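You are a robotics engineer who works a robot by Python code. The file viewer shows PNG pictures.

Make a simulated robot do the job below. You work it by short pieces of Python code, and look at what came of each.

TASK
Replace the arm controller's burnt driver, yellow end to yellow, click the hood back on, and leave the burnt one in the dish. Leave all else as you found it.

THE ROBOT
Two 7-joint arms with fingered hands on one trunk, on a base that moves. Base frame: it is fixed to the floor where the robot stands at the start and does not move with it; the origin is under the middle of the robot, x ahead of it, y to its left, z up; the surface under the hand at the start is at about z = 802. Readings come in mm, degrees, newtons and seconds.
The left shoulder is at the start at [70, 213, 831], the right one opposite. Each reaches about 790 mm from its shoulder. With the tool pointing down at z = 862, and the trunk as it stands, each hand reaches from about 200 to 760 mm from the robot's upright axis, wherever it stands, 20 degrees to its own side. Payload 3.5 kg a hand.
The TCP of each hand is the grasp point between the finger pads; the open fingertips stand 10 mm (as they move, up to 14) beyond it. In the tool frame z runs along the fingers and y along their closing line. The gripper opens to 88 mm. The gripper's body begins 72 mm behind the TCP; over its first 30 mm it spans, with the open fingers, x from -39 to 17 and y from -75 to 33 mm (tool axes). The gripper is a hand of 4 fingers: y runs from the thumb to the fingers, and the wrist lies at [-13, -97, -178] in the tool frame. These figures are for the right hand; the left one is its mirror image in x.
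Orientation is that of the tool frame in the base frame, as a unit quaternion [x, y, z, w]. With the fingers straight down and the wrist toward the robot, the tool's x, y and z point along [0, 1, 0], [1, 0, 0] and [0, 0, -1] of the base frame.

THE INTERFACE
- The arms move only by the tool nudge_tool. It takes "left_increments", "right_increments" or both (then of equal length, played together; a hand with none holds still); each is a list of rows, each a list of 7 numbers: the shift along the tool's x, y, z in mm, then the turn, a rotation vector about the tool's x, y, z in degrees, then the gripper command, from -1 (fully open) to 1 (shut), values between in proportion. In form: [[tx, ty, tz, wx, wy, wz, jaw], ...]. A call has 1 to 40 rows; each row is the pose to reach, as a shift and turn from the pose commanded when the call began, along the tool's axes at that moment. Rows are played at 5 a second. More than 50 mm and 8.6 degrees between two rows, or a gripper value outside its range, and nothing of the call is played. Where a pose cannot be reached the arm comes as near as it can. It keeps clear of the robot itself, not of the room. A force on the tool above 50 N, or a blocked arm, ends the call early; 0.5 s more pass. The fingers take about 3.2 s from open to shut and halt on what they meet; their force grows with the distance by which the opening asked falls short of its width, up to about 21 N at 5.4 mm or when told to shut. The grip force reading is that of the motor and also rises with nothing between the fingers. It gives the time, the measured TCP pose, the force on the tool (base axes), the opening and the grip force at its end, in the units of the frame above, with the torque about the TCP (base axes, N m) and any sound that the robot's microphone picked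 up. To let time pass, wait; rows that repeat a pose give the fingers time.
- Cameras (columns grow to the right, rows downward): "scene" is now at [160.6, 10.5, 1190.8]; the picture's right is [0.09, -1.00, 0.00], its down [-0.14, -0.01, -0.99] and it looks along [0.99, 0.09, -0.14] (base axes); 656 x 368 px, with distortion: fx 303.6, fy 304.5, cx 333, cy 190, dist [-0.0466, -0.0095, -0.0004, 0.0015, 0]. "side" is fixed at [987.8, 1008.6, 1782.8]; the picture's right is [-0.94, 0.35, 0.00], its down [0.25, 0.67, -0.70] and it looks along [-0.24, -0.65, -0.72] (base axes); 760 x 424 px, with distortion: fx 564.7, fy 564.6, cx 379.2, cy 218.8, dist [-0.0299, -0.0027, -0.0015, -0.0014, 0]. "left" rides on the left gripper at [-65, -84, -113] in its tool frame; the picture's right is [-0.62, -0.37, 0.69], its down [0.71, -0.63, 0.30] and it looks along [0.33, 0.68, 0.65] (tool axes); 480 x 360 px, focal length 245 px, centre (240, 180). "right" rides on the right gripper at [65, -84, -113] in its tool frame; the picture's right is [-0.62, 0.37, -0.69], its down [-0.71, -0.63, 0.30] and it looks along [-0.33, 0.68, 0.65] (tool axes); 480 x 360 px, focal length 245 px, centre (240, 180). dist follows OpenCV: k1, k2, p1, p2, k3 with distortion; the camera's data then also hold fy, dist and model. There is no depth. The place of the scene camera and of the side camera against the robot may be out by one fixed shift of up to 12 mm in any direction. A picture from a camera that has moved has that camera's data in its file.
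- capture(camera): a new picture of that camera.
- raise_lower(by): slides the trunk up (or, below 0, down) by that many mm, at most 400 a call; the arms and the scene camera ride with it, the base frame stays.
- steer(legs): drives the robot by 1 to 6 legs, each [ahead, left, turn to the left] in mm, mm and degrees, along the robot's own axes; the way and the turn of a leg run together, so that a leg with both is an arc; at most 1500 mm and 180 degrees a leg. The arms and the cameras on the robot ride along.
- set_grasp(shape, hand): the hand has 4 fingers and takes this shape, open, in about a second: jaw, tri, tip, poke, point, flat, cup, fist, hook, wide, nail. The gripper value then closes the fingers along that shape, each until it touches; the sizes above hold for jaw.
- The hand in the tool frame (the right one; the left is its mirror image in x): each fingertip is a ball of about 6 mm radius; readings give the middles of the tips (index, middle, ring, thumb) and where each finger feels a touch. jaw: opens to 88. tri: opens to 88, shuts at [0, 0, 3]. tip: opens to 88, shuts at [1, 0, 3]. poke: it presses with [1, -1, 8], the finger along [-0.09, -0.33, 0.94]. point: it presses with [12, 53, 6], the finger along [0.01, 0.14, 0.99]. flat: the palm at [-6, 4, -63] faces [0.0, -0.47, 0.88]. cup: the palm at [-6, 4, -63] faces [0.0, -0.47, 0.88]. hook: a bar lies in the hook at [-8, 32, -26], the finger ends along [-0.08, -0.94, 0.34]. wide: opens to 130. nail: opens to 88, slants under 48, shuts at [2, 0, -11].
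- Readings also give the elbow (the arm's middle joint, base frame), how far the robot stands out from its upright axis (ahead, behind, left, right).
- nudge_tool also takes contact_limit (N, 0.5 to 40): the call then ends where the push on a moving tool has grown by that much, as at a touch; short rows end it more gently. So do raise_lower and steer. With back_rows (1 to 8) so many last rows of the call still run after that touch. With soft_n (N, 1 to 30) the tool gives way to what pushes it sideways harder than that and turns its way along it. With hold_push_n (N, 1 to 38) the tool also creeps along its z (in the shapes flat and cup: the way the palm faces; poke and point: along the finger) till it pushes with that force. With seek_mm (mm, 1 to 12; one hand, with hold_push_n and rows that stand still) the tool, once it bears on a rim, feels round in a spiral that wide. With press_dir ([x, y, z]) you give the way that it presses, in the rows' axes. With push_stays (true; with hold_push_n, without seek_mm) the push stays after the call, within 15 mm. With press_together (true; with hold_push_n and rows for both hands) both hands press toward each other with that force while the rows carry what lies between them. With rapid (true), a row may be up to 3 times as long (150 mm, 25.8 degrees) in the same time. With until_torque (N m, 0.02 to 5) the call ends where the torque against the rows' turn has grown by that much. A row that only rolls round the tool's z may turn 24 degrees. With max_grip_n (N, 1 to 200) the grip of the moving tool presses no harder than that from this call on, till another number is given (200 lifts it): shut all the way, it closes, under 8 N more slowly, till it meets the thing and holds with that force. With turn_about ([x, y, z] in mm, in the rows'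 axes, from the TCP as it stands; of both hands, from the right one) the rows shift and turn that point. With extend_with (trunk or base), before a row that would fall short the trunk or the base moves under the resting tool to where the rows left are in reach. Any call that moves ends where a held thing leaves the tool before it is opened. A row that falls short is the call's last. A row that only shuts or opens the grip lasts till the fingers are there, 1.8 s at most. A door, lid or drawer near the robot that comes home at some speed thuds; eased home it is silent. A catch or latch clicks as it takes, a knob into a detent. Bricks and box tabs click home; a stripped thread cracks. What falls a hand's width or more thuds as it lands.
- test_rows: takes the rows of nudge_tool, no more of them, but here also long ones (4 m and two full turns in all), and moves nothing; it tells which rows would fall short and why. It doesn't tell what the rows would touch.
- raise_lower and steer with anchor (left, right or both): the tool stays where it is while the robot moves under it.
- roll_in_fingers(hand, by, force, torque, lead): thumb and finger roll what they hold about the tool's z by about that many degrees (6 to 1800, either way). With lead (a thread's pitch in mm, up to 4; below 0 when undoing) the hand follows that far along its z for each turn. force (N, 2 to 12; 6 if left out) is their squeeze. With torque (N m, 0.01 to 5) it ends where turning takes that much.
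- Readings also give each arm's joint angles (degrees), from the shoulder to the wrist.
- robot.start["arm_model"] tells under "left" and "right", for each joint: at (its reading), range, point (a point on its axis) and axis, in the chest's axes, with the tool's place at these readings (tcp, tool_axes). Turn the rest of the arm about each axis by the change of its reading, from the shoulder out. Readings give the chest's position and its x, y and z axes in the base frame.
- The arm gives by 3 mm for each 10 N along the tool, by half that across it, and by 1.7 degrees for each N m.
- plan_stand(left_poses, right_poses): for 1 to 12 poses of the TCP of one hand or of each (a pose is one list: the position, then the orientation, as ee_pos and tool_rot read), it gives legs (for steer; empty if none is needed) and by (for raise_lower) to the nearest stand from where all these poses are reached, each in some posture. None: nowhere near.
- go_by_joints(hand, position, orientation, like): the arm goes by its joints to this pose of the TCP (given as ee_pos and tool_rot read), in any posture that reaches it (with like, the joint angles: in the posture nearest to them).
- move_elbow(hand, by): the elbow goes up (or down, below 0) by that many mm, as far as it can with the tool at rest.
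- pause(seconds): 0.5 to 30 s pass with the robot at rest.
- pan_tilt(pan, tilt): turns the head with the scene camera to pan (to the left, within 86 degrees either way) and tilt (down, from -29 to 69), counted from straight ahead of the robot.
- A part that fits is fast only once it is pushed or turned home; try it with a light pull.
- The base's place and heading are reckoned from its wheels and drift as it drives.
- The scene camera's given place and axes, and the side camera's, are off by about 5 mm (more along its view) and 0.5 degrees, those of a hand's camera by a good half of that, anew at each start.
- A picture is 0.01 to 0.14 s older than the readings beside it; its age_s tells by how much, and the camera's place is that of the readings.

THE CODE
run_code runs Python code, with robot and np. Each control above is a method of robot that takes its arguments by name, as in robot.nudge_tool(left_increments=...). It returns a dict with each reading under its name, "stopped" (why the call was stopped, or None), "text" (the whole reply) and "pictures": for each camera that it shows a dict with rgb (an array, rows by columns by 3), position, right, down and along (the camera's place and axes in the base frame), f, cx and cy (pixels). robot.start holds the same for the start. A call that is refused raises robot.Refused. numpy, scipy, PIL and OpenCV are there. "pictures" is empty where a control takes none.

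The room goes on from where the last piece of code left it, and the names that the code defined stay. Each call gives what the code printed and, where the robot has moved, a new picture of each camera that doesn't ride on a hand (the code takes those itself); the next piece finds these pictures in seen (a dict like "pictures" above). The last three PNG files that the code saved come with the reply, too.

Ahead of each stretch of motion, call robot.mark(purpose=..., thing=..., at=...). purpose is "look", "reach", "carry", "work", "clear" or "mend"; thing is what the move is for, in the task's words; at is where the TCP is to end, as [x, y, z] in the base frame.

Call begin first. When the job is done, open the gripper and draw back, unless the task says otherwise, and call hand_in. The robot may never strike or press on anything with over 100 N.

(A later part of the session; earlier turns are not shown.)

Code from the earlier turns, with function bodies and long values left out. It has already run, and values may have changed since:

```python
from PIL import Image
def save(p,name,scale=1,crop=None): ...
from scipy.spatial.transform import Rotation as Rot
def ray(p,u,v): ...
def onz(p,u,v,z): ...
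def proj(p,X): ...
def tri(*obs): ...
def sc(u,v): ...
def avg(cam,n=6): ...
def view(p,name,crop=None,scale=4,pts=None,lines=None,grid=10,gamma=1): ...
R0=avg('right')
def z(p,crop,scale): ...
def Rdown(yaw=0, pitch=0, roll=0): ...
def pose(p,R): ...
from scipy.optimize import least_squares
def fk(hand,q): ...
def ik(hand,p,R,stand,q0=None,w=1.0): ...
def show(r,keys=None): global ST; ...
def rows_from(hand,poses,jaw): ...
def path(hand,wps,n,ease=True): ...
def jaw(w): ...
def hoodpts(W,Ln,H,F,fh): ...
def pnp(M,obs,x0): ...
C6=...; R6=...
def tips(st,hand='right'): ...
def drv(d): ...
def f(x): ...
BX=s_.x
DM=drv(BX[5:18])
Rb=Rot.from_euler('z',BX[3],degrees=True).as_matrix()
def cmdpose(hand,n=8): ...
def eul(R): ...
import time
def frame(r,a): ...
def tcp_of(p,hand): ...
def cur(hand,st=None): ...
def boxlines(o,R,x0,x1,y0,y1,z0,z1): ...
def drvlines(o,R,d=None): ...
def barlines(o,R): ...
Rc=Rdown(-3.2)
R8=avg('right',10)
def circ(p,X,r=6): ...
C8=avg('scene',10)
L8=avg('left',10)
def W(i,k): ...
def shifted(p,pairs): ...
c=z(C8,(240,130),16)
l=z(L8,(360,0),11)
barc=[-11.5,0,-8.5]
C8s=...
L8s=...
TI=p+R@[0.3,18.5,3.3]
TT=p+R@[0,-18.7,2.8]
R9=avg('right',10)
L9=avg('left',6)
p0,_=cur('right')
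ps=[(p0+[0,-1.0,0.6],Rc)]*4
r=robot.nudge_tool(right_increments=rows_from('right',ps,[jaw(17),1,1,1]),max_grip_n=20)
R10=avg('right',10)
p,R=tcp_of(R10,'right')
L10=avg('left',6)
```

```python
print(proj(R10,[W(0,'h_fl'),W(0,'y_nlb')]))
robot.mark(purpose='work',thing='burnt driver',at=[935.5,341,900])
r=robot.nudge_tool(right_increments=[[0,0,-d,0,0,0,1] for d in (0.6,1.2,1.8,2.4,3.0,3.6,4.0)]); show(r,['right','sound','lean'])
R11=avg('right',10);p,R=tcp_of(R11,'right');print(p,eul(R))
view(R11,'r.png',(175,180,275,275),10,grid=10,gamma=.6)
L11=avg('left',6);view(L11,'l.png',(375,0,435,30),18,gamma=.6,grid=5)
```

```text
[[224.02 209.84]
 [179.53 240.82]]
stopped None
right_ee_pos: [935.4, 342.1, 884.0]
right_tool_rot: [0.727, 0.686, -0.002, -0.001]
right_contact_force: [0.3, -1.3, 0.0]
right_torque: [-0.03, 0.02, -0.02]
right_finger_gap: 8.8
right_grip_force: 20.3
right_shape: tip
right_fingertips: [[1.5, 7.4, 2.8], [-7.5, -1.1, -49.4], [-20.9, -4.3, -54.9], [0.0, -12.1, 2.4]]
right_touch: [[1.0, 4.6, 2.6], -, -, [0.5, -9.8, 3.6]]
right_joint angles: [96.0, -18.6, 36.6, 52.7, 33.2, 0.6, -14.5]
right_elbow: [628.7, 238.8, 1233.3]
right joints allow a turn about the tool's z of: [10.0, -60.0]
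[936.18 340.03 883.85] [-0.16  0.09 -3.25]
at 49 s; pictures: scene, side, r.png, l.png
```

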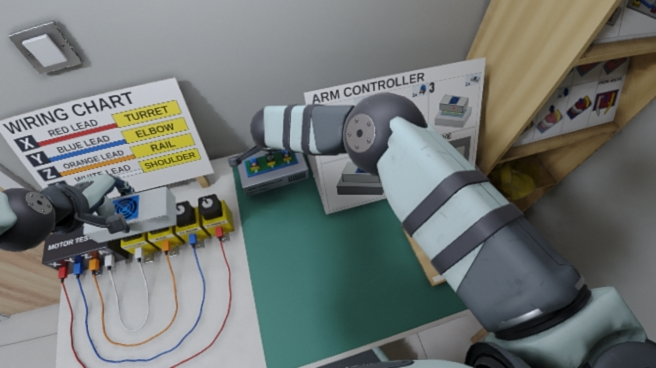

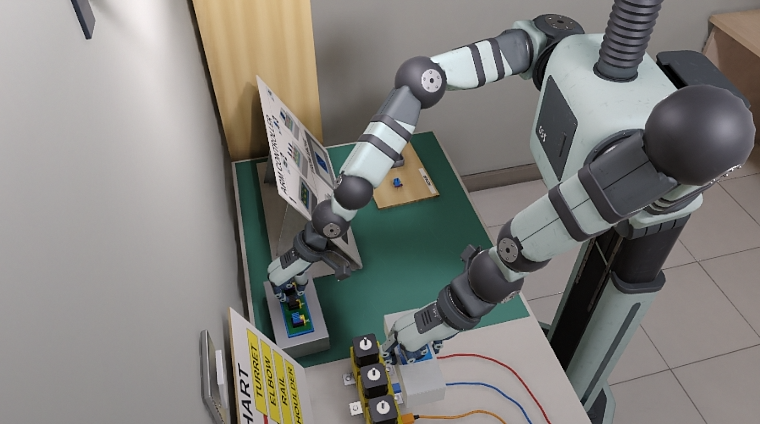

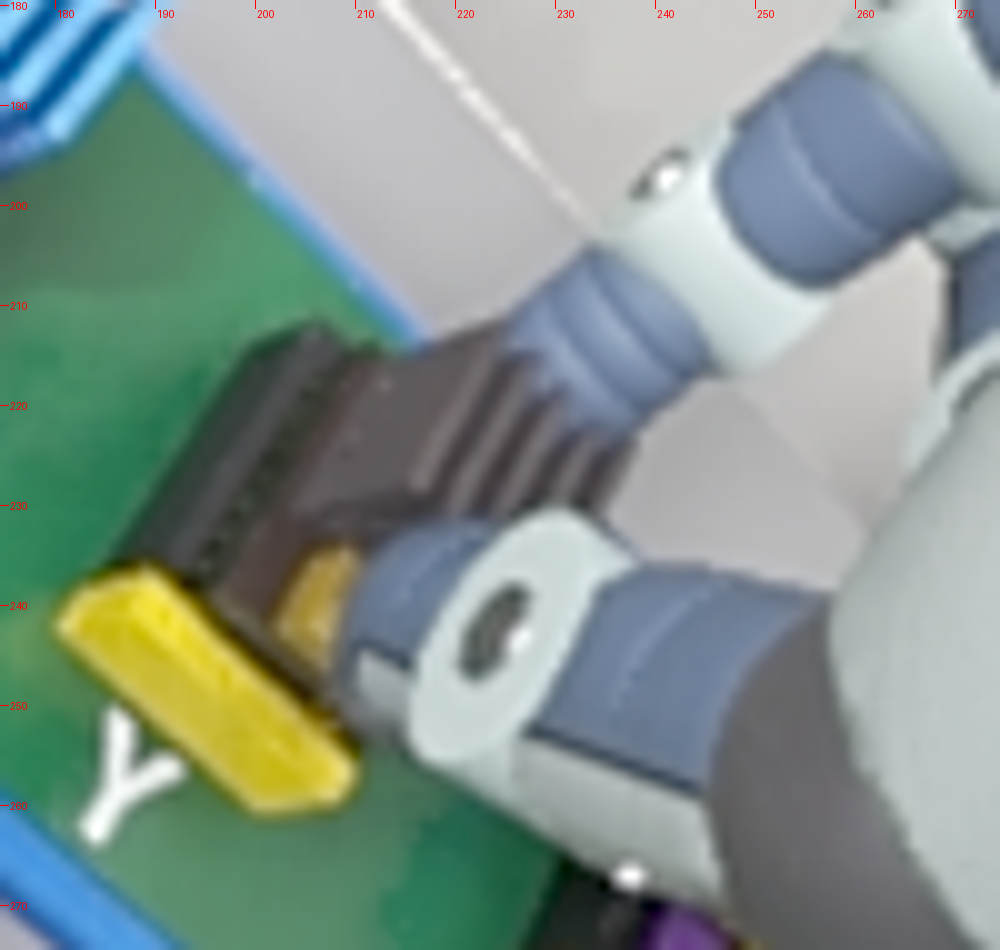

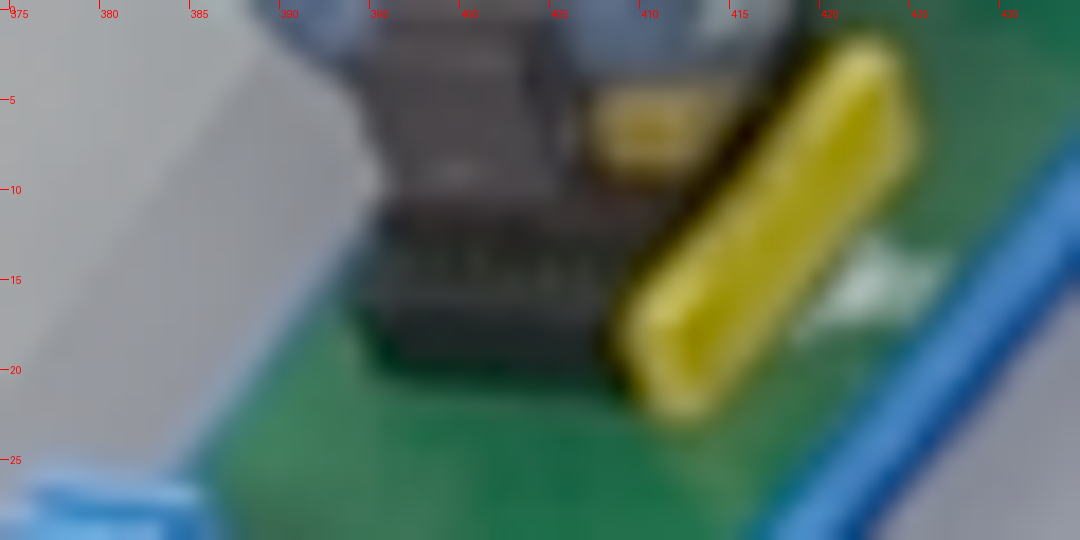

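```python
r=robot.nudge_tool(right_increments=[[0,0,-d,0,0,0,1] for d in (1,2.2,3.7,5.5,8,11)]); show(r,['right','sound','lean'])
R12=avg('right',10);p,R=tcp_of(R12,'right');print(p,eul(R));CMD12=cmdpose('right');print(CMD12[0])
view(R12,'r.png',(165,180,265,275),10,grid=10,gamma=.6)
L12=avg('left',6);view(L12,'l.png',(375,0,435,30),18,gamma=.6,grid=5)
view(C6,'c.png',(395,185,525,290),8)
```

```text
stopped None
right_ee_pos: [936.0, 340.7, 894.8]
right_tool_rot: [0.727, 0.687, -0.001, -0.001]
right_contact_force: [0.8, 0.3, 0.0]
right_torque: [0.01, 0.0, 0.02]
right_finger_gap: 8.5
right_grip_force: 20.4
right_shape: tip
right_fingertips: [[1.5, 7.4, 2.8], [-7.5, -1.1, -49.4], [-20.9, -4.3, -54.9], [0.0, -12.1, 2.4]]
right_touch: [[0.7, 5.1, 2.8], -, -, [0.4, -9.4, 4.7]]
right_joint angles: [97.9, -18.1, 37.3, 54.3, 33.6, 0.2, -14.1]
right_elbow: [628.7, 231.3, 1245.8]
right joints allow a turn about the tool's z of: [20.0, -60.0]
[936.36 339.79 894.65] [-0.05  0.08 -3.22]
[934.53 341.37 895.08]
at 51 s; pictures: scene, side, r.png, l.png, c.png
```

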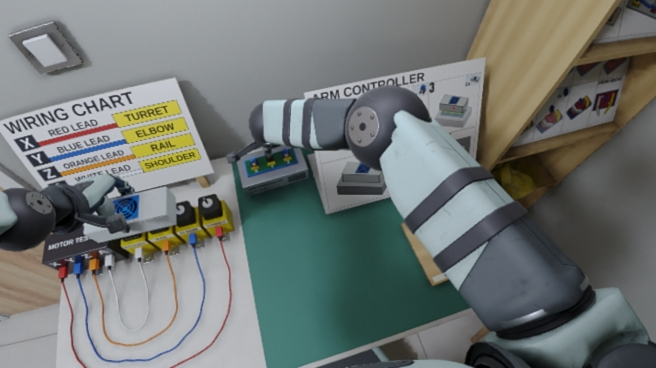

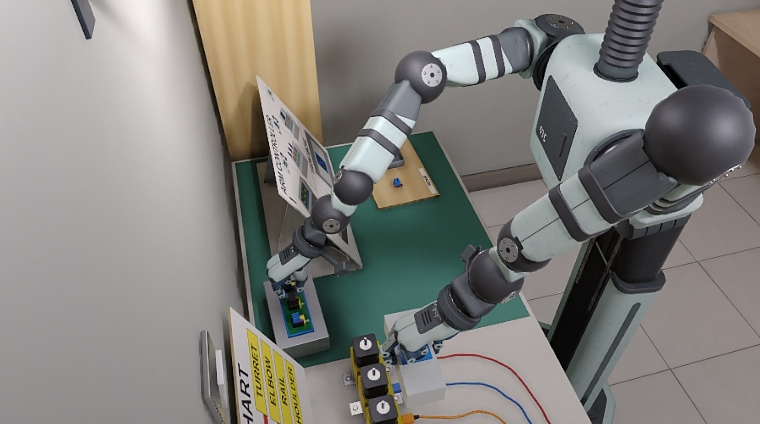

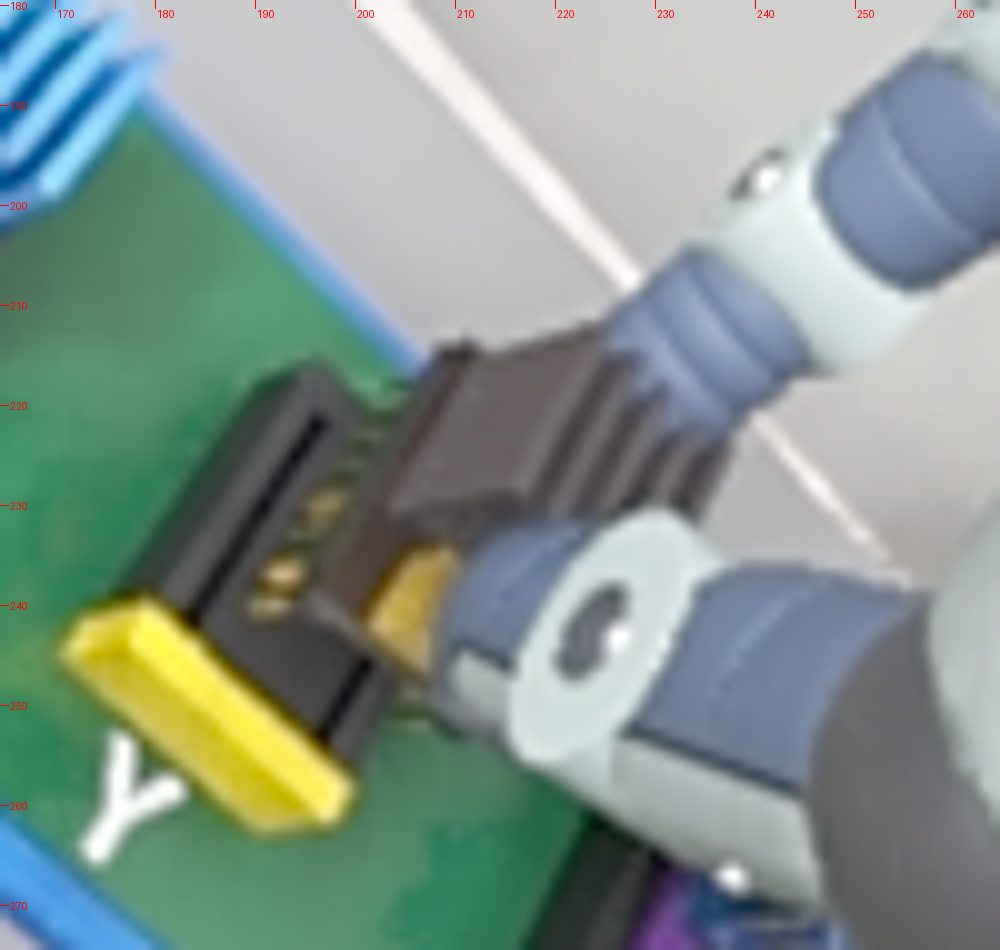

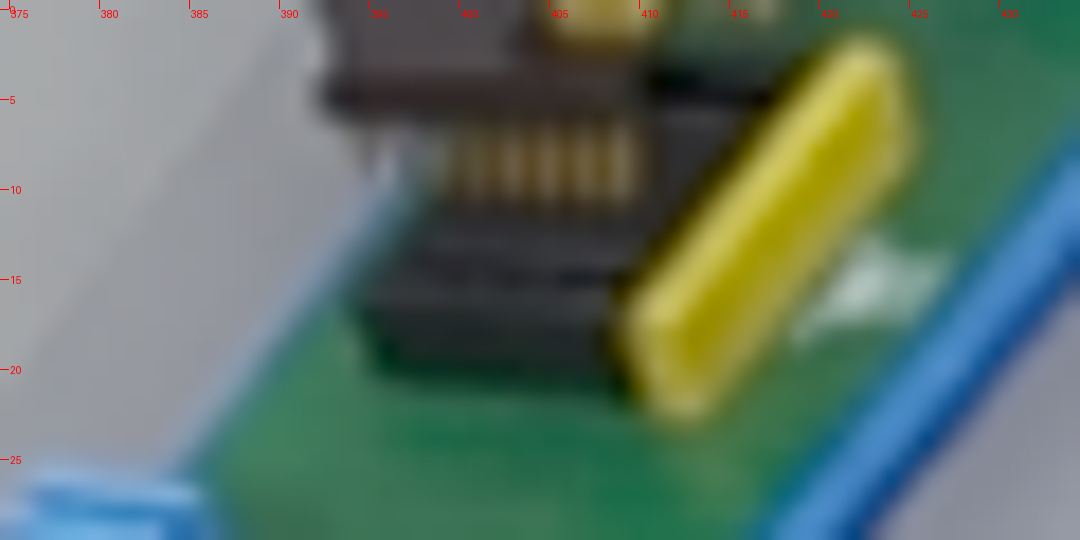

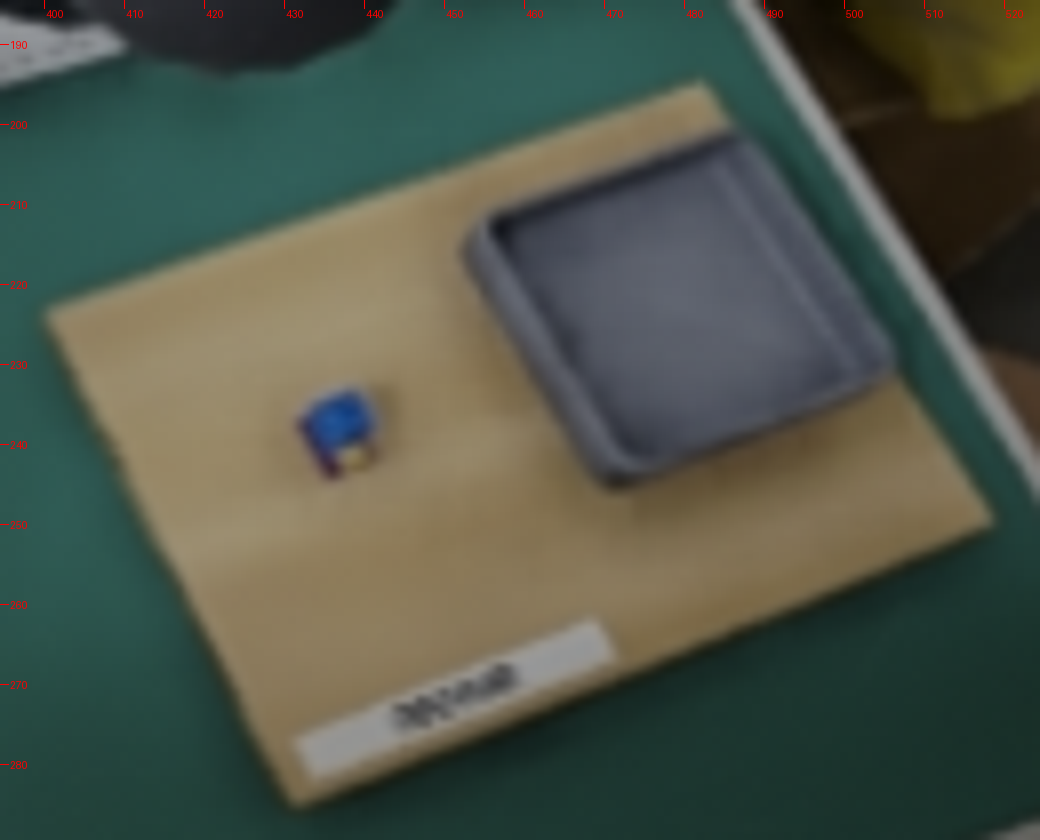

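```python
C6s=dict(C6);C6s['cx']+=-3.8;C6s['cy']+=2.8
c=z(C6s,(395,185),8)
print('board corner by R6',onz(R6,151.5,336.5,810),'by head',onz(*c(45,315),810),'start',onz(R0,97.5,139.8,810))
D=np.array([onz(*c(*a),832) for a in [(478,212),(742,128),(902,365),(622,478)]]);print(D,D.mean(0))
print('spare',onz(*c(344,415),835))
D0=np.array([onz(R0,*a,832) for a in [(163.5,223),(107,283),(173,336)]]);print(D0)
rp=path('right',[([934,340,915],Rc),([860,333,935],Rc),([740,270,925],Rc),([640,90,895],Rc),([585,-70,880],Rc),([576,-96,862],Rc)],28)
rr=rows_from('right',rp,1)
t=robot.test_rows(right_increments=rr)['text'];print(t)
```

```text
board corner by R6 [662.23  97.87 810.  ] by head [656.95  97.44 810.  ] start [654.9   88.48 810.  ]
[[ 627.7   -34.82  832.  ]
 [ 619.27 -130.37  832.  ]
 [ 533.26 -125.36  832.  ]
 [ 537.85  -24.48  832.  ]] [579.52 -78.76 832.  ]
spare [586.5   42.06 835.  ]
[[ 621.41  -39.21  832.  ]
 [ 532.6   -30.99  832.  ]
 [ 528.65 -129.2   832.  ]]
every row is in reach
right fingertips at the last pose, as now bent (base frame): [[582.0, -94.0, 860.0], [572.0, -101.0, 912.0], [570.0, -115.0, 918.0], [563.0, -94.0, 861.0]]
at 51 s; pictures: scene, side
```

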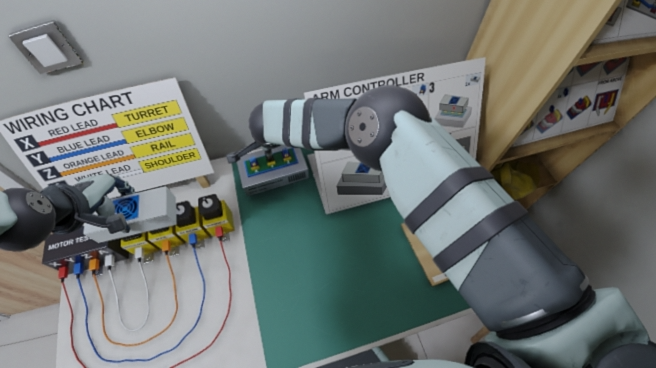

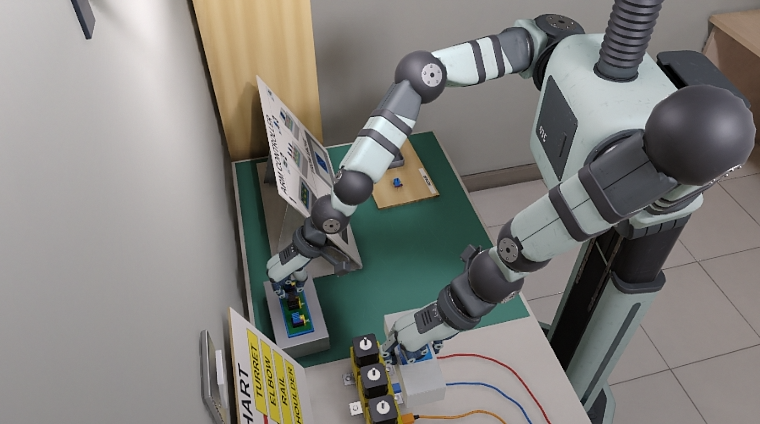

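```python
rp=path('right',[([935,340,915],Rc),([850,338,935],Rc),([735,278,925],Rc),([640,95,900],Rc),([588,-52,882],Rc),([582,-77,852],Rc)],28)
rr=rows_from('right',rp,1)
t=robot.test_rows(right_increments=rr)['text'];print(t)
if 'every row' in t:
    robot.mark(purpose='carry',thing='burnt driver',at=[582,-77,836])
    r=robot.nudge_tool(right_increments=rr); show(r,['right','sound','lean','left_touch'])
    R13=avg('right',10);p,R=tcp_of(R13,'right');print(p,eul(R))
    view(R13,'r.png',None,2.5,grid=20)
```

```text
every row is in reach
right fingertips at the last pose, as now bent (base frame): [[588.0, -75.0, 850.0], [578.0, -83.0, 902.0], [576.0, -96.0, 908.0], [569.0, -75.0, 851.0]]
stopped None
left_touch: [[-7.5, 30.4, 4.0], [7.1, 30.2, 3.2], -, [0.0, -27.1, 2.8]]
right_ee_pos: [582.1, -76.3, 853.7]
right_tool_rot: [0.727, 0.687, 0.0, -0.002]
right_contact_force: [-0.3, -1.3, -0.6]
right_torque: [0.05, -0.06, 0.01]
right_finger_gap: 8.7
right_grip_force: 19.3
right_shape: tip
right_fingertips: [[1.5, 7.4, 2.8], [-7.5, -1.1, -49.4], [-20.9, -4.3, -54.9], [0.0, -12.1, 2.4]]
right_touch: [[0.1, 4.3, 3.5], -, -, [0.4, -9.1, 4.2]]
right_joint angles: [144.3, 70.7, -22.6, 112.7, -7.9, 10.1, -83.7]
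right_elbow: [333.4, -94.2, 1285.7]
right joints allow a turn about the tool's z of: [40.0, -180.0]
[582.55 -77.58 853.54] [-0.    0.04 -3.2 ]
at 57 s; pictures: scene, side, r.png
```

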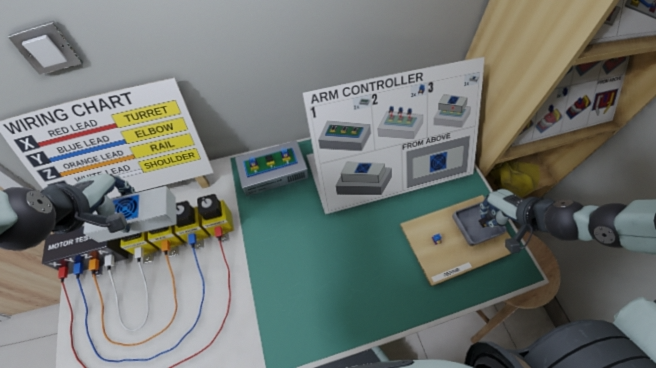

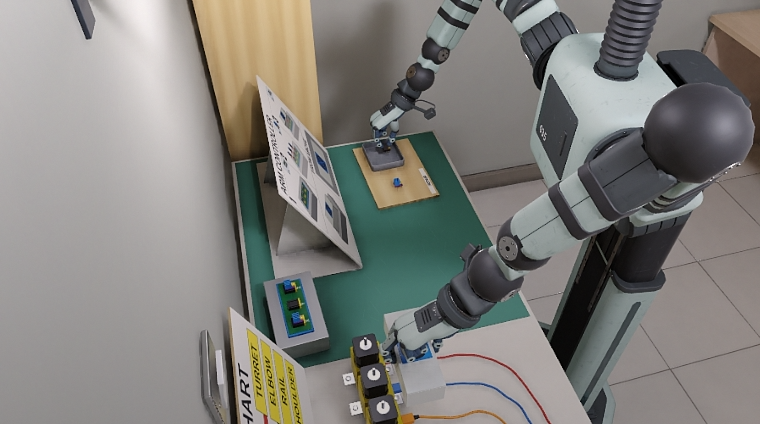

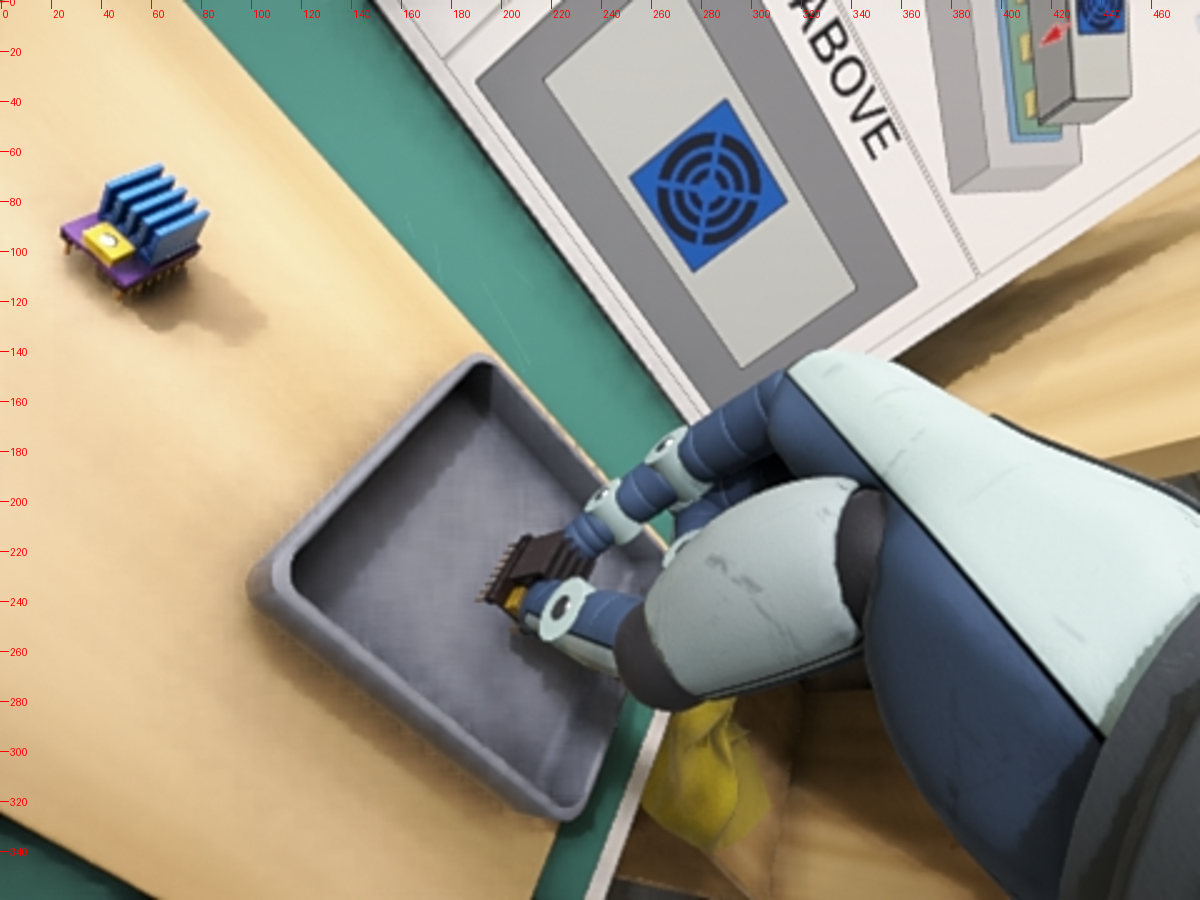

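```python
r=robot.nudge_tool(right_increments=[[0,0,d,0,0,0,1] for d in (4,8,11,13,14.5,16,17.5,19,20.5,22,23.5,25,26.5)],contact_limit=2); show(r,['right','sound','lean'])
R14=avg('right',10);p,R=tcp_of(R14,'right');print(p,eul(R))
view(R14,'r.png',(165,180,265,275),10,grid=10,gamma=.6)
view(R13,'r2.png',(18,58,90,126),14,grid=5)
```

```text
stopped stopped in row 9 (right hand): the force on the tool changed by as much as was asked; the commanded pose now lies on the row's line, as far along as the tool got
right_ee_pos: [580.5, -76.2, 836.5]
right_tool_rot: [0.727, 0.687, -0.001, -0.002]
right_contact_force: [-0.4, 0.7, 0.6]
right_torque: [-0.03, 0.0, 0.03]
right_finger_gap: 7.8
right_grip_force: 20.1
right_shape: tip
right_fingertips: [[1.5, 7.4, 2.8], [-7.5, -1.1, -49.4], [-20.9, -4.3, -54.9], [1.2, -12.0, 2.3]]
right_touch: [[1.0, 5.6, 2.9], -, -, [0.0, -10.3, 4.2]]
right_joint angles: [138.7, 74.4, -16.7, 110.4, -6.8, 10.3, -86.2]
right_elbow: [326.7, -94.9, 1267.4]
right joints allow a turn about the tool's z of: [40.0, -190.0]
stopped in row 9 (right hand): the force on the tool changed by as much as was asked; the commanded pose now lies on the row's line, as far along as the tool got
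[581.13 -76.91 835.9 ] [ 0.05  0.1  -3.22]
at 59 s; pictures: scene, side, r.png, r2.png
```

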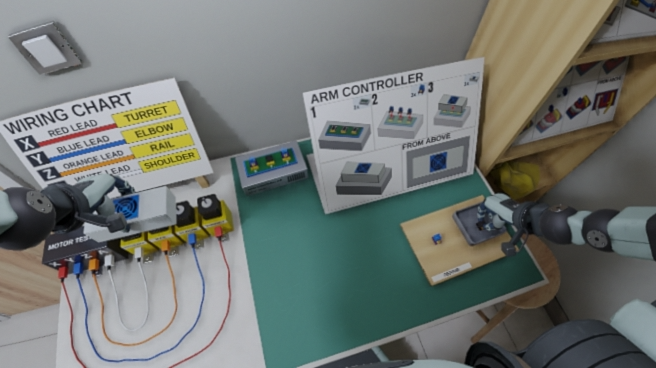

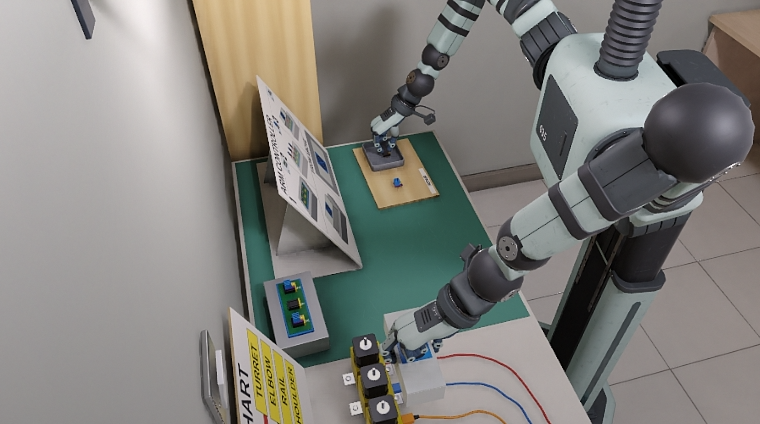

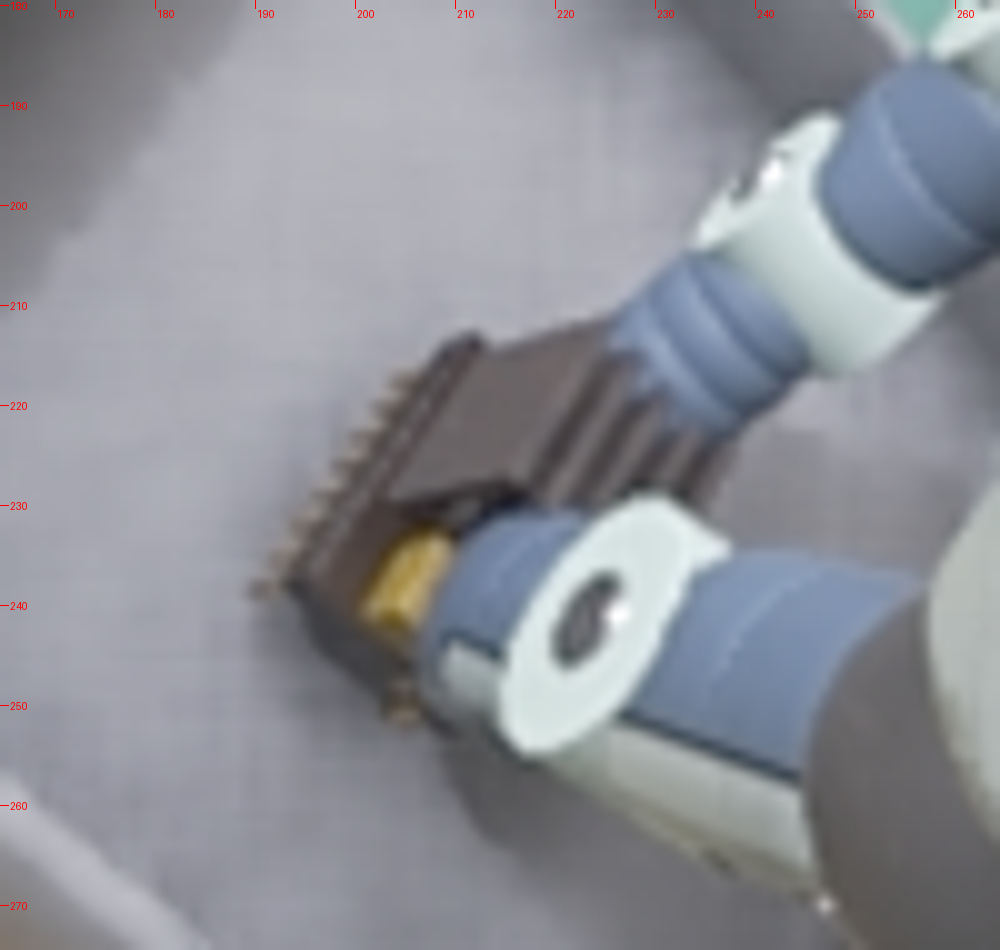

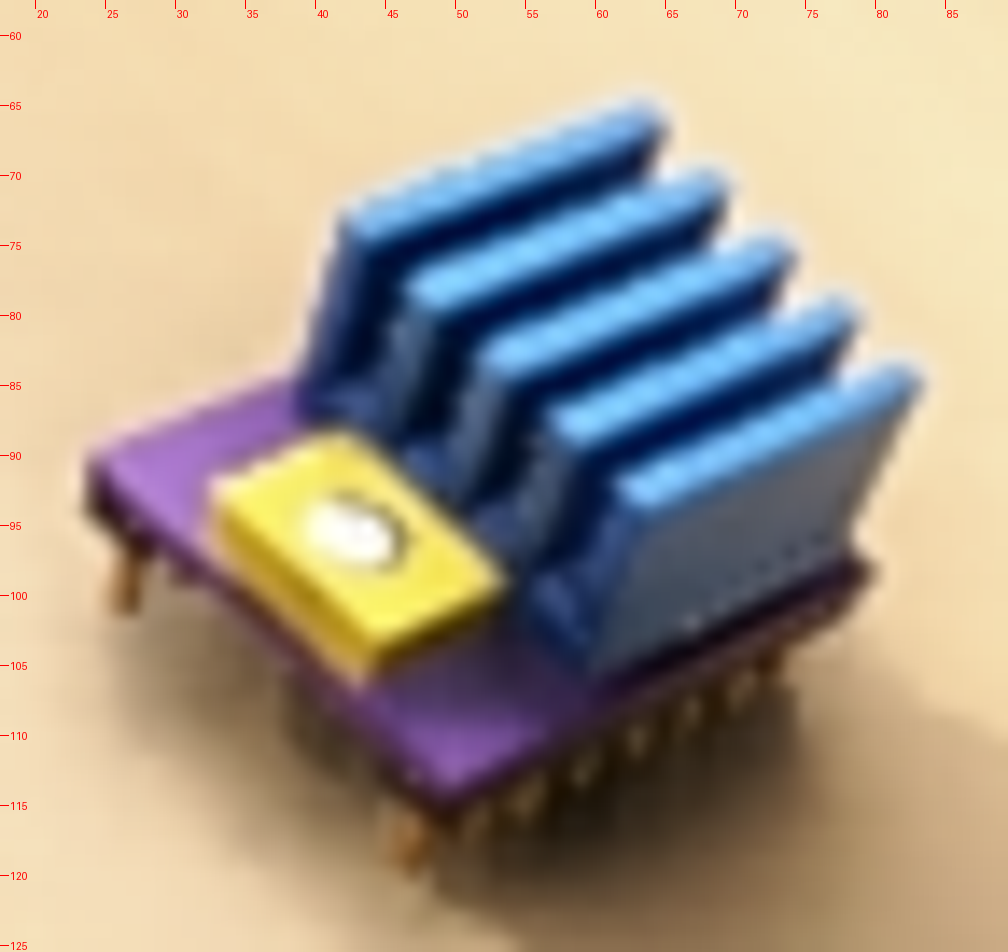

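```python
a_=z(R13,(18,58),14)
so=[('p_nl',a_(88,455)),('p_nr',a_(447,800)),('p_fr',a_(877,567)),('h_nl',a_(340,213)),('h_nr',a_(643,508)),('h_fl',a_(645,98)),('h_fr',a_(927,382)),('h_nlb',a_(290,402)),('h_nrb',a_(590,678)),('pot',a_(357,532))]
def fit4(obs,x0,zprior=None,wz=1):
    def f(x):
        Rm=Rot.from_euler('z',x[3],degrees=True).as_matrix()
        return np.concatenate([proj(o[0],x[:3]+Rm@np.array(DM[k]))[0]-o[1:] for k,o in obs]+([[wz*(x[2]-zprior)]] if zprior else []))
    s_=least_squares(f,x0);return s_.x,np.abs(s_.fun).max()
print(fit4(so,[585,42,822,-3]));SX,e=fit4(so,[585,42,822,-3],821.5);print(SX,e)
Rs=Rot.from_euler('z',SX[3],degrees=True).as_matrix()
G=SX[:3]+Rs@[4,0,12];print(G)
rp=path('right',[([581,-76,860],Rc),([585,-25,878],Rc),([G[0],G[1]-8,868],Rdown(SX[3])),([G[0],G[1],852],Rdown(SX[3]))],14)
rr=[[0,0,0,0,0,0,jaw(27)]]+rows_from('right',rp,np.linspace(jaw(27),jaw(32),14))
t=robot.test_rows(right_increments=rr)['text'];print(t)
if 'every row' in t and abs(SX[3])<15 and np.linalg.norm(G[:2]-[590,42])<15:
    robot.mark(purpose='clear',thing='burnt driver',at=[581,-77,836])
    r=robot.nudge_tool(right_increments=rr[:1]); show(r,['right_f','right_touch','sound'])
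    robot.mark(purpose='reach',thing='new driver',at=[float(a) for a in G])
    r=robot.nudge_tool(right_increments=rr[1:]); show(r,['right','sound','lean'])
    R15=avg('right',10);p,R=tcp_of(R15,'right');print(p,eul(R))
    view(R15,'r.png',None,2.5,grid=20);view(R15,'r2.png',(175,200,235,260),16,grid=5)
```

```text
(array([590.58,  41.7 , 819.36,  -2.42]), np.float64(1.0731759223006136))
[589.55  41.11 821.06  -2.4 ] 1.442881036546659
[593.55  40.94 833.06]
every row is in reach
right fingertips at the last pose, as now bent (base frame): [[600.0, 43.0, 849.0], [591.0, 35.0, 901.0], [588.0, 22.0, 907.0], [581.0, 44.0, 850.0]]
stopped None
right_finger_gap: 30.8
right_fingertips: [[0.3, 20.3, 3.2], [-7.3, -2.3, -39.1], [-20.7, -6.1, -46.1], [0.4, -21.1, 2.3]]
stopped None
right_ee_pos: [593.5, 42.9, 852.8]
right_tool_rot: [0.721, 0.692, -0.001, 0.003]
right_contact_force: [-0.5, 0.6, -0.1]
right_torque: [-0.02, 0.02, -0.01]
right_finger_gap: 30.2
right_grip_force: 0.1
right_shape: tip
right_fingertips: [[-0.4, 22.6, 3.7], [-8.8, -3.1, -38.6], [-21.1, -6.3, -45.9], [0.0, -21.8, 3.0]]
right_joint angles: [122.4, 69.0, 1.1, 129.7, -6.6, 34.2, -83.4]
right_elbow: [365.3, -94.1, 1262.1]
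right joints allow a turn about the tool's z of: [20.0, -180.0]
[596.03  41.75 854.18] [-0.28 -0.24 -2.33]
at 64 s; pictures: scene, side, r.png, r2.png
```

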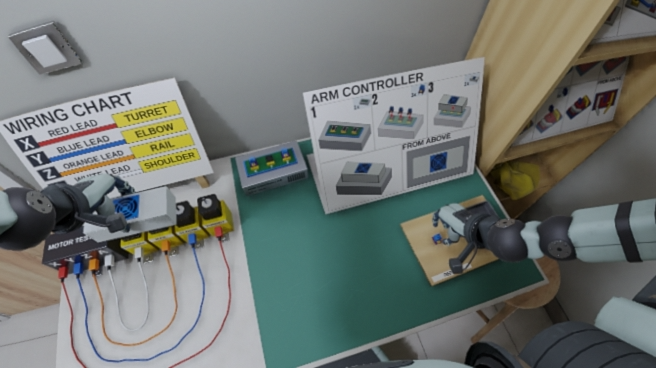

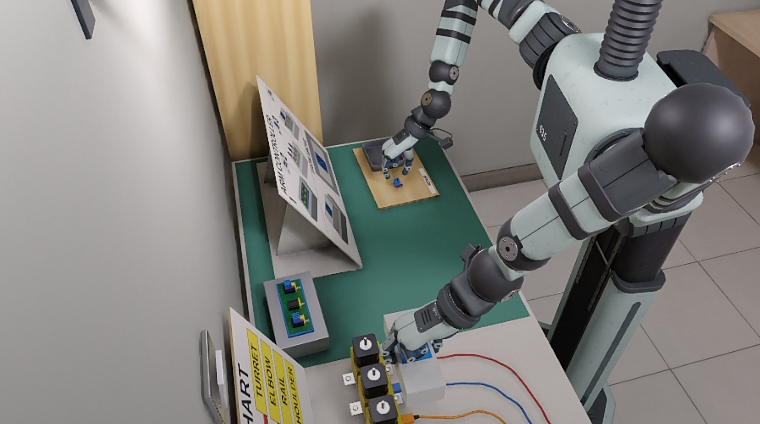

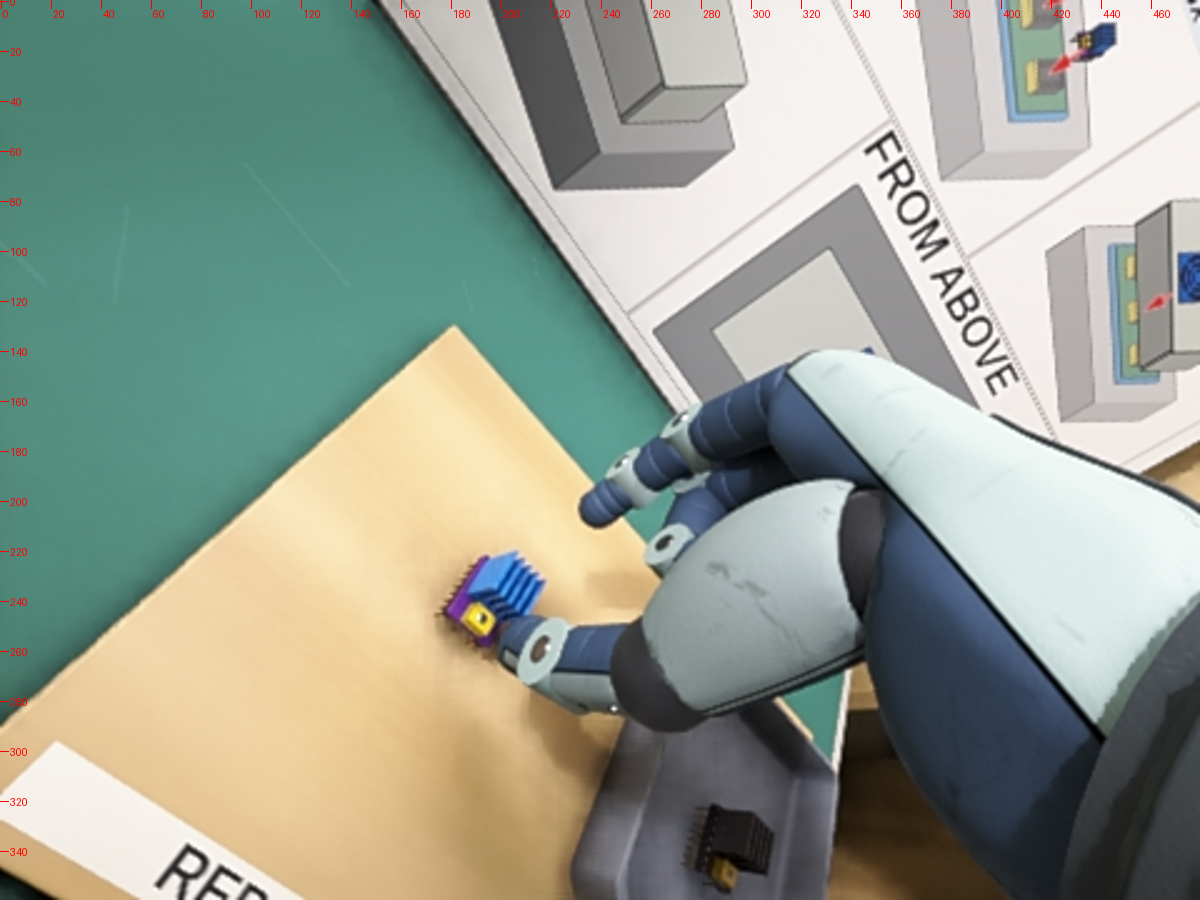

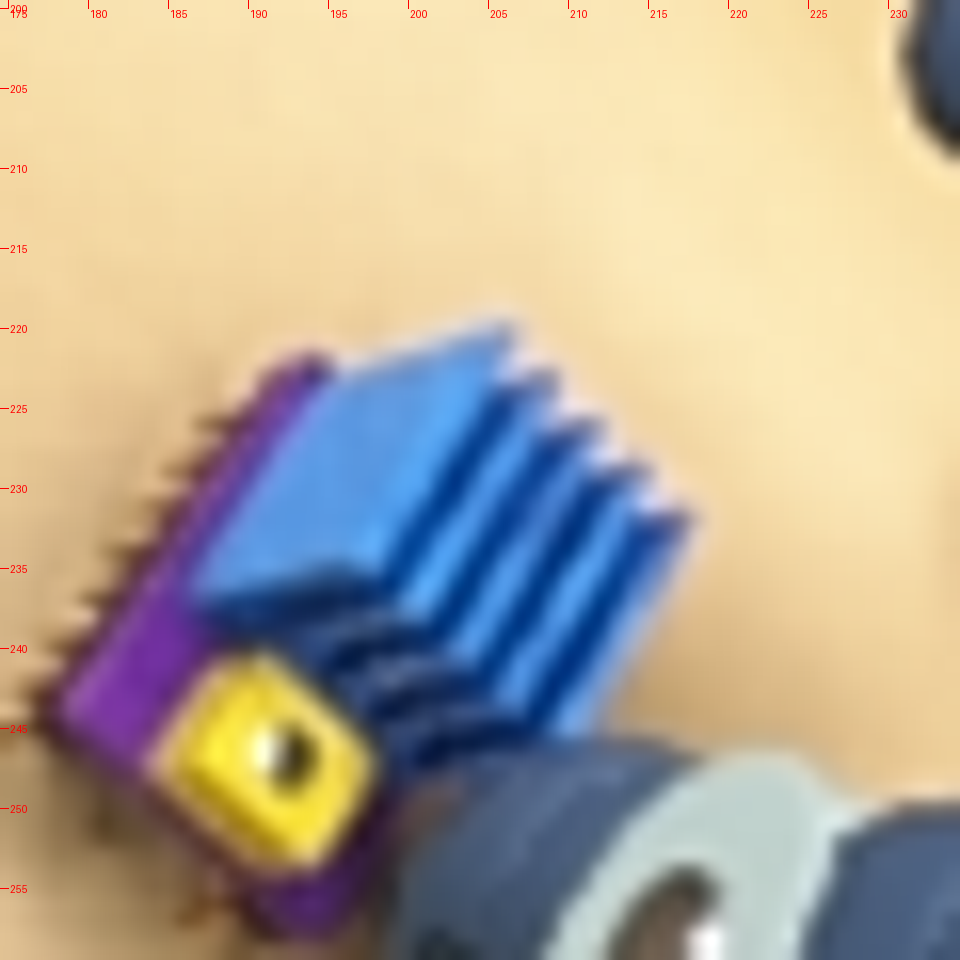

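```python
from scipy.ndimage import gaussian_filter
def dboxes(g):
    Lp,Wp,ha,hb,Wh,Hh,tf,hbase,pa,pb,pw,ph,hs,pl=g
    B=[([-Lp/2,-Wp/2,-1.6],[Lp/2,Wp/2,0],0),([ha,-Wh/2,0],[hb,Wh/2,hbase],1)]
    for i in range(5):
        y=-Wh/2+tf/2+i*(Wh-tf)/4; B.append(([ha,y-tf/2,hbase],[hb,y+tf/2,Hh],2 if i in(1,2,3) else (3 if i==0 else 4)))
    B.append(([pa,-pw/2,0],[pb,pw/2,ph],5));xc=(pa+pb)/2
    B.append(([xc-1.1,-1.1,ph],[xc+1.1,1.1,ph+.5],6))
    for s in(-1,1):
        B.append(([-Lp/2,s*6.35-1.25,-1.6-hs],[Lp/2,s*6.35+1.25,-1.6],7))
        for k in range(8): B.append(([(k-3.5)*2.54-.4,s*6.35-.4,-pl],[(k-3.5)*2.54+.4,s*6.35+.4,-1.6-hs],8))
    return B
class Roi:
    def __init__(s,p,crop,mask=None,ss=3):
        s.p=p;s.crop=crop;s.ss=ss;u0,v0,u1,v1=crop
        U,V=np.meshgrid(u0-.5+(np.arange((u1-u0)*ss)+.5)/ss,v0-.5+(np.arange((v1-v0)*ss)+.5)/ss)
        g=np.random.default_rng(1);U=U+g.uniform(-.5,.5,U.shape)/ss;V=V+g.uniform(-.5,.5,U.shape)/ss
        s.D=(((U-p['cx'])/p['f'])[...,None]*p['right']+((V-p['cy'])/p['f'])[...,None]*p['down']+p['along']).astype(np.float32)
        s.im=p['rgb'][v0:v1,u0:u1].astype(float);s.m=np.ones(s.im.shape[:2],bool) if mask is None else mask[v0:v1,u0:u1]
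    def labels(s,items):
        best=np.full(s.D.shape[:2],1e9,np.float32);lab=np.zeros(s.D.shape[:2],int)
        for o,R,B in items:
            d=s.D@R.astype(np.float32);c=R.T@(s.p['position']-o);inv=[1/d[...,k] for k in range(3)]
            for lo,hi,m in B:
                t1=[np.float32(lo[k]-c[k])*inv[k] for k in range(3)];t2=[np.float32(hi[k]-c[k])*inv[k] for k in range(3)]
                n=[np.minimum(a,b) for a,b in zip(t1,t2)];f_=[np.maximum(a,b) for a,b in zip(t1,t2)]
                tn=np.maximum(np.maximum(n[0],n[1]),n[2]);h=(tn<np.minimum(np.minimum(f_[0],f_[1]),f_[2]))&(tn<best)
                best[h]=tn[h];lab[h]=1+3*m+np.where(tn[h]==n[0][h],0,np.where(tn[h]==n[1][h],1,2))
        return lab
    def res(s,items,sig=0.6,img=False):
        lab=s.labels(items);H,W_=s.im.shape[:2];A=[]
        for k in np.unique(lab):
            a=gaussian_filter((lab==k).reshape(H,s.ss,W_,s.ss).mean((1,3)),sig);A.append(a)
            if k==0:
                yy,xx=np.mgrid[-1:1:H*1j,-1:1:W_*1j];A+=[a*xx,a*yy,a*xx*yy,a*xx**2,a*yy**2]
        A=np.stack(A,-1);Am=A[s.m];c=np.linalg.solve(Am.T@Am+1e-3*np.eye(Am.shape[1]),Am.T@s.im[s.m])
        if img: return np.hstack([s.im*np.where(s.m,1,.4)[...,None],np.clip(A@c,0,255)]).astype(np.uint8)
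        return (Am@c-s.im[s.m]).ravel()
def gn(f,x0,steps,it=8):
    x=np.array(x0,float);steps=np.array(steps,float);r=f(x);lam=1e-3
    for i in range(it):
        J=np.stack([(f(x+d)-f(x-d))/2 for d in np.diag(steps)],1);H=J.T@J;ok=False
        for k in range(5):
            dx=-np.linalg.solve(H+lam*np.diag(np.diag(H))+1e-9*np.eye(len(x)),J.T@r)*steps
            c=[(np.sum(f(x+a*dx)**2),a) for a in (1,2)];e,a=min(c)
            if e<r@r: x=x+a*dx;r=f(x);lam/=3;ok=True;break
            lam*=10
        if not ok: break
    return x,np.sqrt(np.mean(r**2))
RZ=lambda a:Rot.from_euler('z',a,degrees=True).as_matrix()
RE=lambda a:Rot.from_euler('xyz',a,degrees=True).as_matrix()
b_=z(R15,(175,200),16)
so2=[('p_nl',b_(57,705)),('h_fl',b_(508,310)),('h_fr',b_(703,515)),('h_nl',b_(360,550)),('h_nlb',b_(182,597)),('pot',b_(283,755))]
SX,e=fit4(so+so2,SX);print(SX,e)
r13=Roi(R13,(20,61,87,122));r15=Roi(R15,(172,215,222,261),mask=np.fromfunction(lambda v,u:~((v>244)&(u>198)),(360,480)))
g0=np.array([20.3,15.6,-2.8,10,13.2,12.1,1.2,2,-9.8,-3.8,7.5,3,2.0,10])
def f(x):
    B=dboxes(x[4:]);return np.concatenate([q.res([(x[:3],RZ(x[3]),B)]) for q in (r13,r15)]+[30*(x[4:]-g0)])
t0=time.time();x,e=gn(f,np.r_[SX,g0],[.15]*3+[1]+[.25]*14,6);print(x,e,time.time()-t0);GD=x[4:];SX=x[:4]
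ims=[q.res([(x[:3],RZ(x[3]),dboxes(GD))],img=True) for q in (r13,r15)]
for i,a in enumerate(ims): Image.fromarray(a).resize((a.shape[1]*8,a.shape[0]*8),Image.BICUBIC).save(f'f{i}.png')
```

```text
[590.35  41.41 820.42  -3.22] 1.6238738039357372
[590.59  41.29 819.6   -2.79  21.33  13.62  -3.85   8.8   13.27  13.5
   1.43   3.38  -9.94  -4.47   7.36   4.18   1.2   12.71] 23.983418493783123 4.715588331222534
at 64 s; pictures: f0.png, f1.png
```

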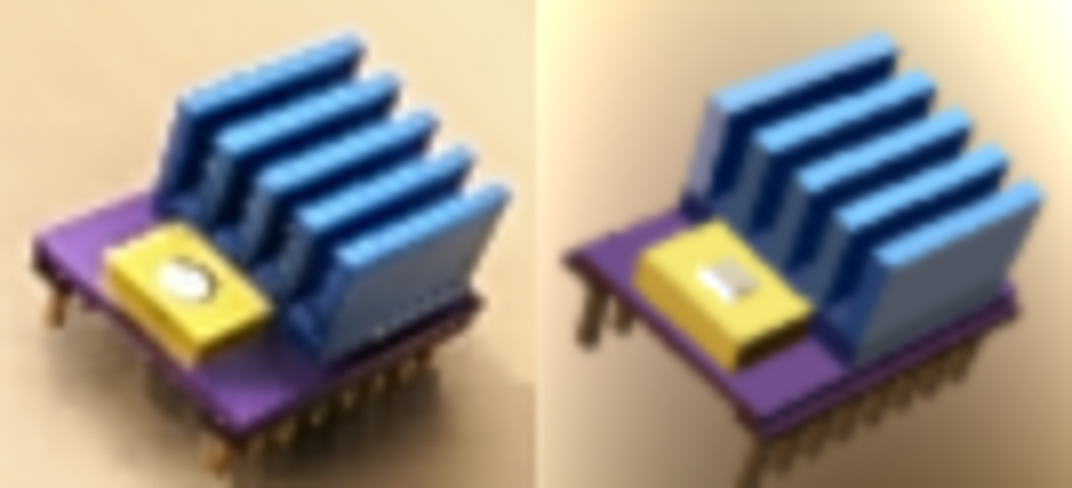

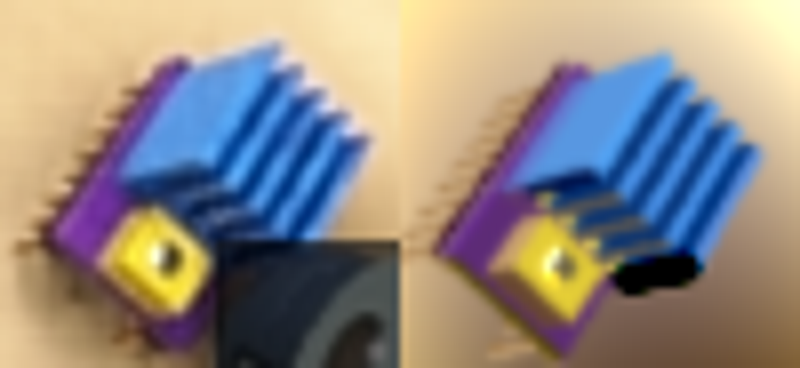

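```python
xa,_=fit4(so,[590,41,820,-3],820.5,3);xb,_=fit4(so2,[590,41,820,-3],820.5,3);print(xa,xb)
def f(x):
    B=dboxes(x[5:]);return np.concatenate([r13.res([(np.r_[x[0:2],820.5],RZ(x[4]),B)]),r15.res([(np.r_[x[2:4],820.5],RZ(x[4]),B)]),100*(x[5:]-g0)])
x,e=gn(f,np.r_[xa[:2],xb[:2],-3,g0],[.12]*4+[1]+[.2]*14,8);print(x,e);GD=x[5:];SX=np.r_[x[2:4],820.5,x[4]];DB=dboxes(GD)
ims=[r13.res([(np.r_[x[0:2],820.5],RZ(x[4]),DB)],img=True),r15.res([(SX[:3],RZ(x[4]),DB)],img=True)]
for i,a in enumerate(ims): Image.fromarray(a).resize((a.shape[1]*8,a.shape[0]*8),Image.BICUBIC).save(f'f{i}.png')
print(gn(lambda y:r13.res([(y[:3],RZ(y[3]),DB)]),np.r_[x[0:2],820.5,x[4]],[.12]*3+[1]))
print(gn(lambda y:r15.res([(y[:3],RZ(y[3]),DB)]),SX,[.12]*3+[1]))
cp=cmdpose('right');print(cp[0],eul(cp[1]))
```

```text
[589.91  41.31 820.47  -2.41] [591.28  41.16 820.53  -3.66]
[589.89  41.02 591.03  41.51  -2.59  20.74  14.01  -3.77   8.89  13.13
  13.32   1.37   3.42  -9.88  -4.46   7.34   4.22   1.47  10.39] 23.355783495123937
(array([589.88,  41.02, 820.5 ,  -2.59]), np.float64(25.813495990507114))
(array([591.05,  41.46, 820.44,  -2.96]), np.float64(16.3370928304657))
[592.82  42.48 852.3 ] [-0.14 -0.03 -2.34]
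at 64 s; pictures: scene, side, f0.png, f1.png
```

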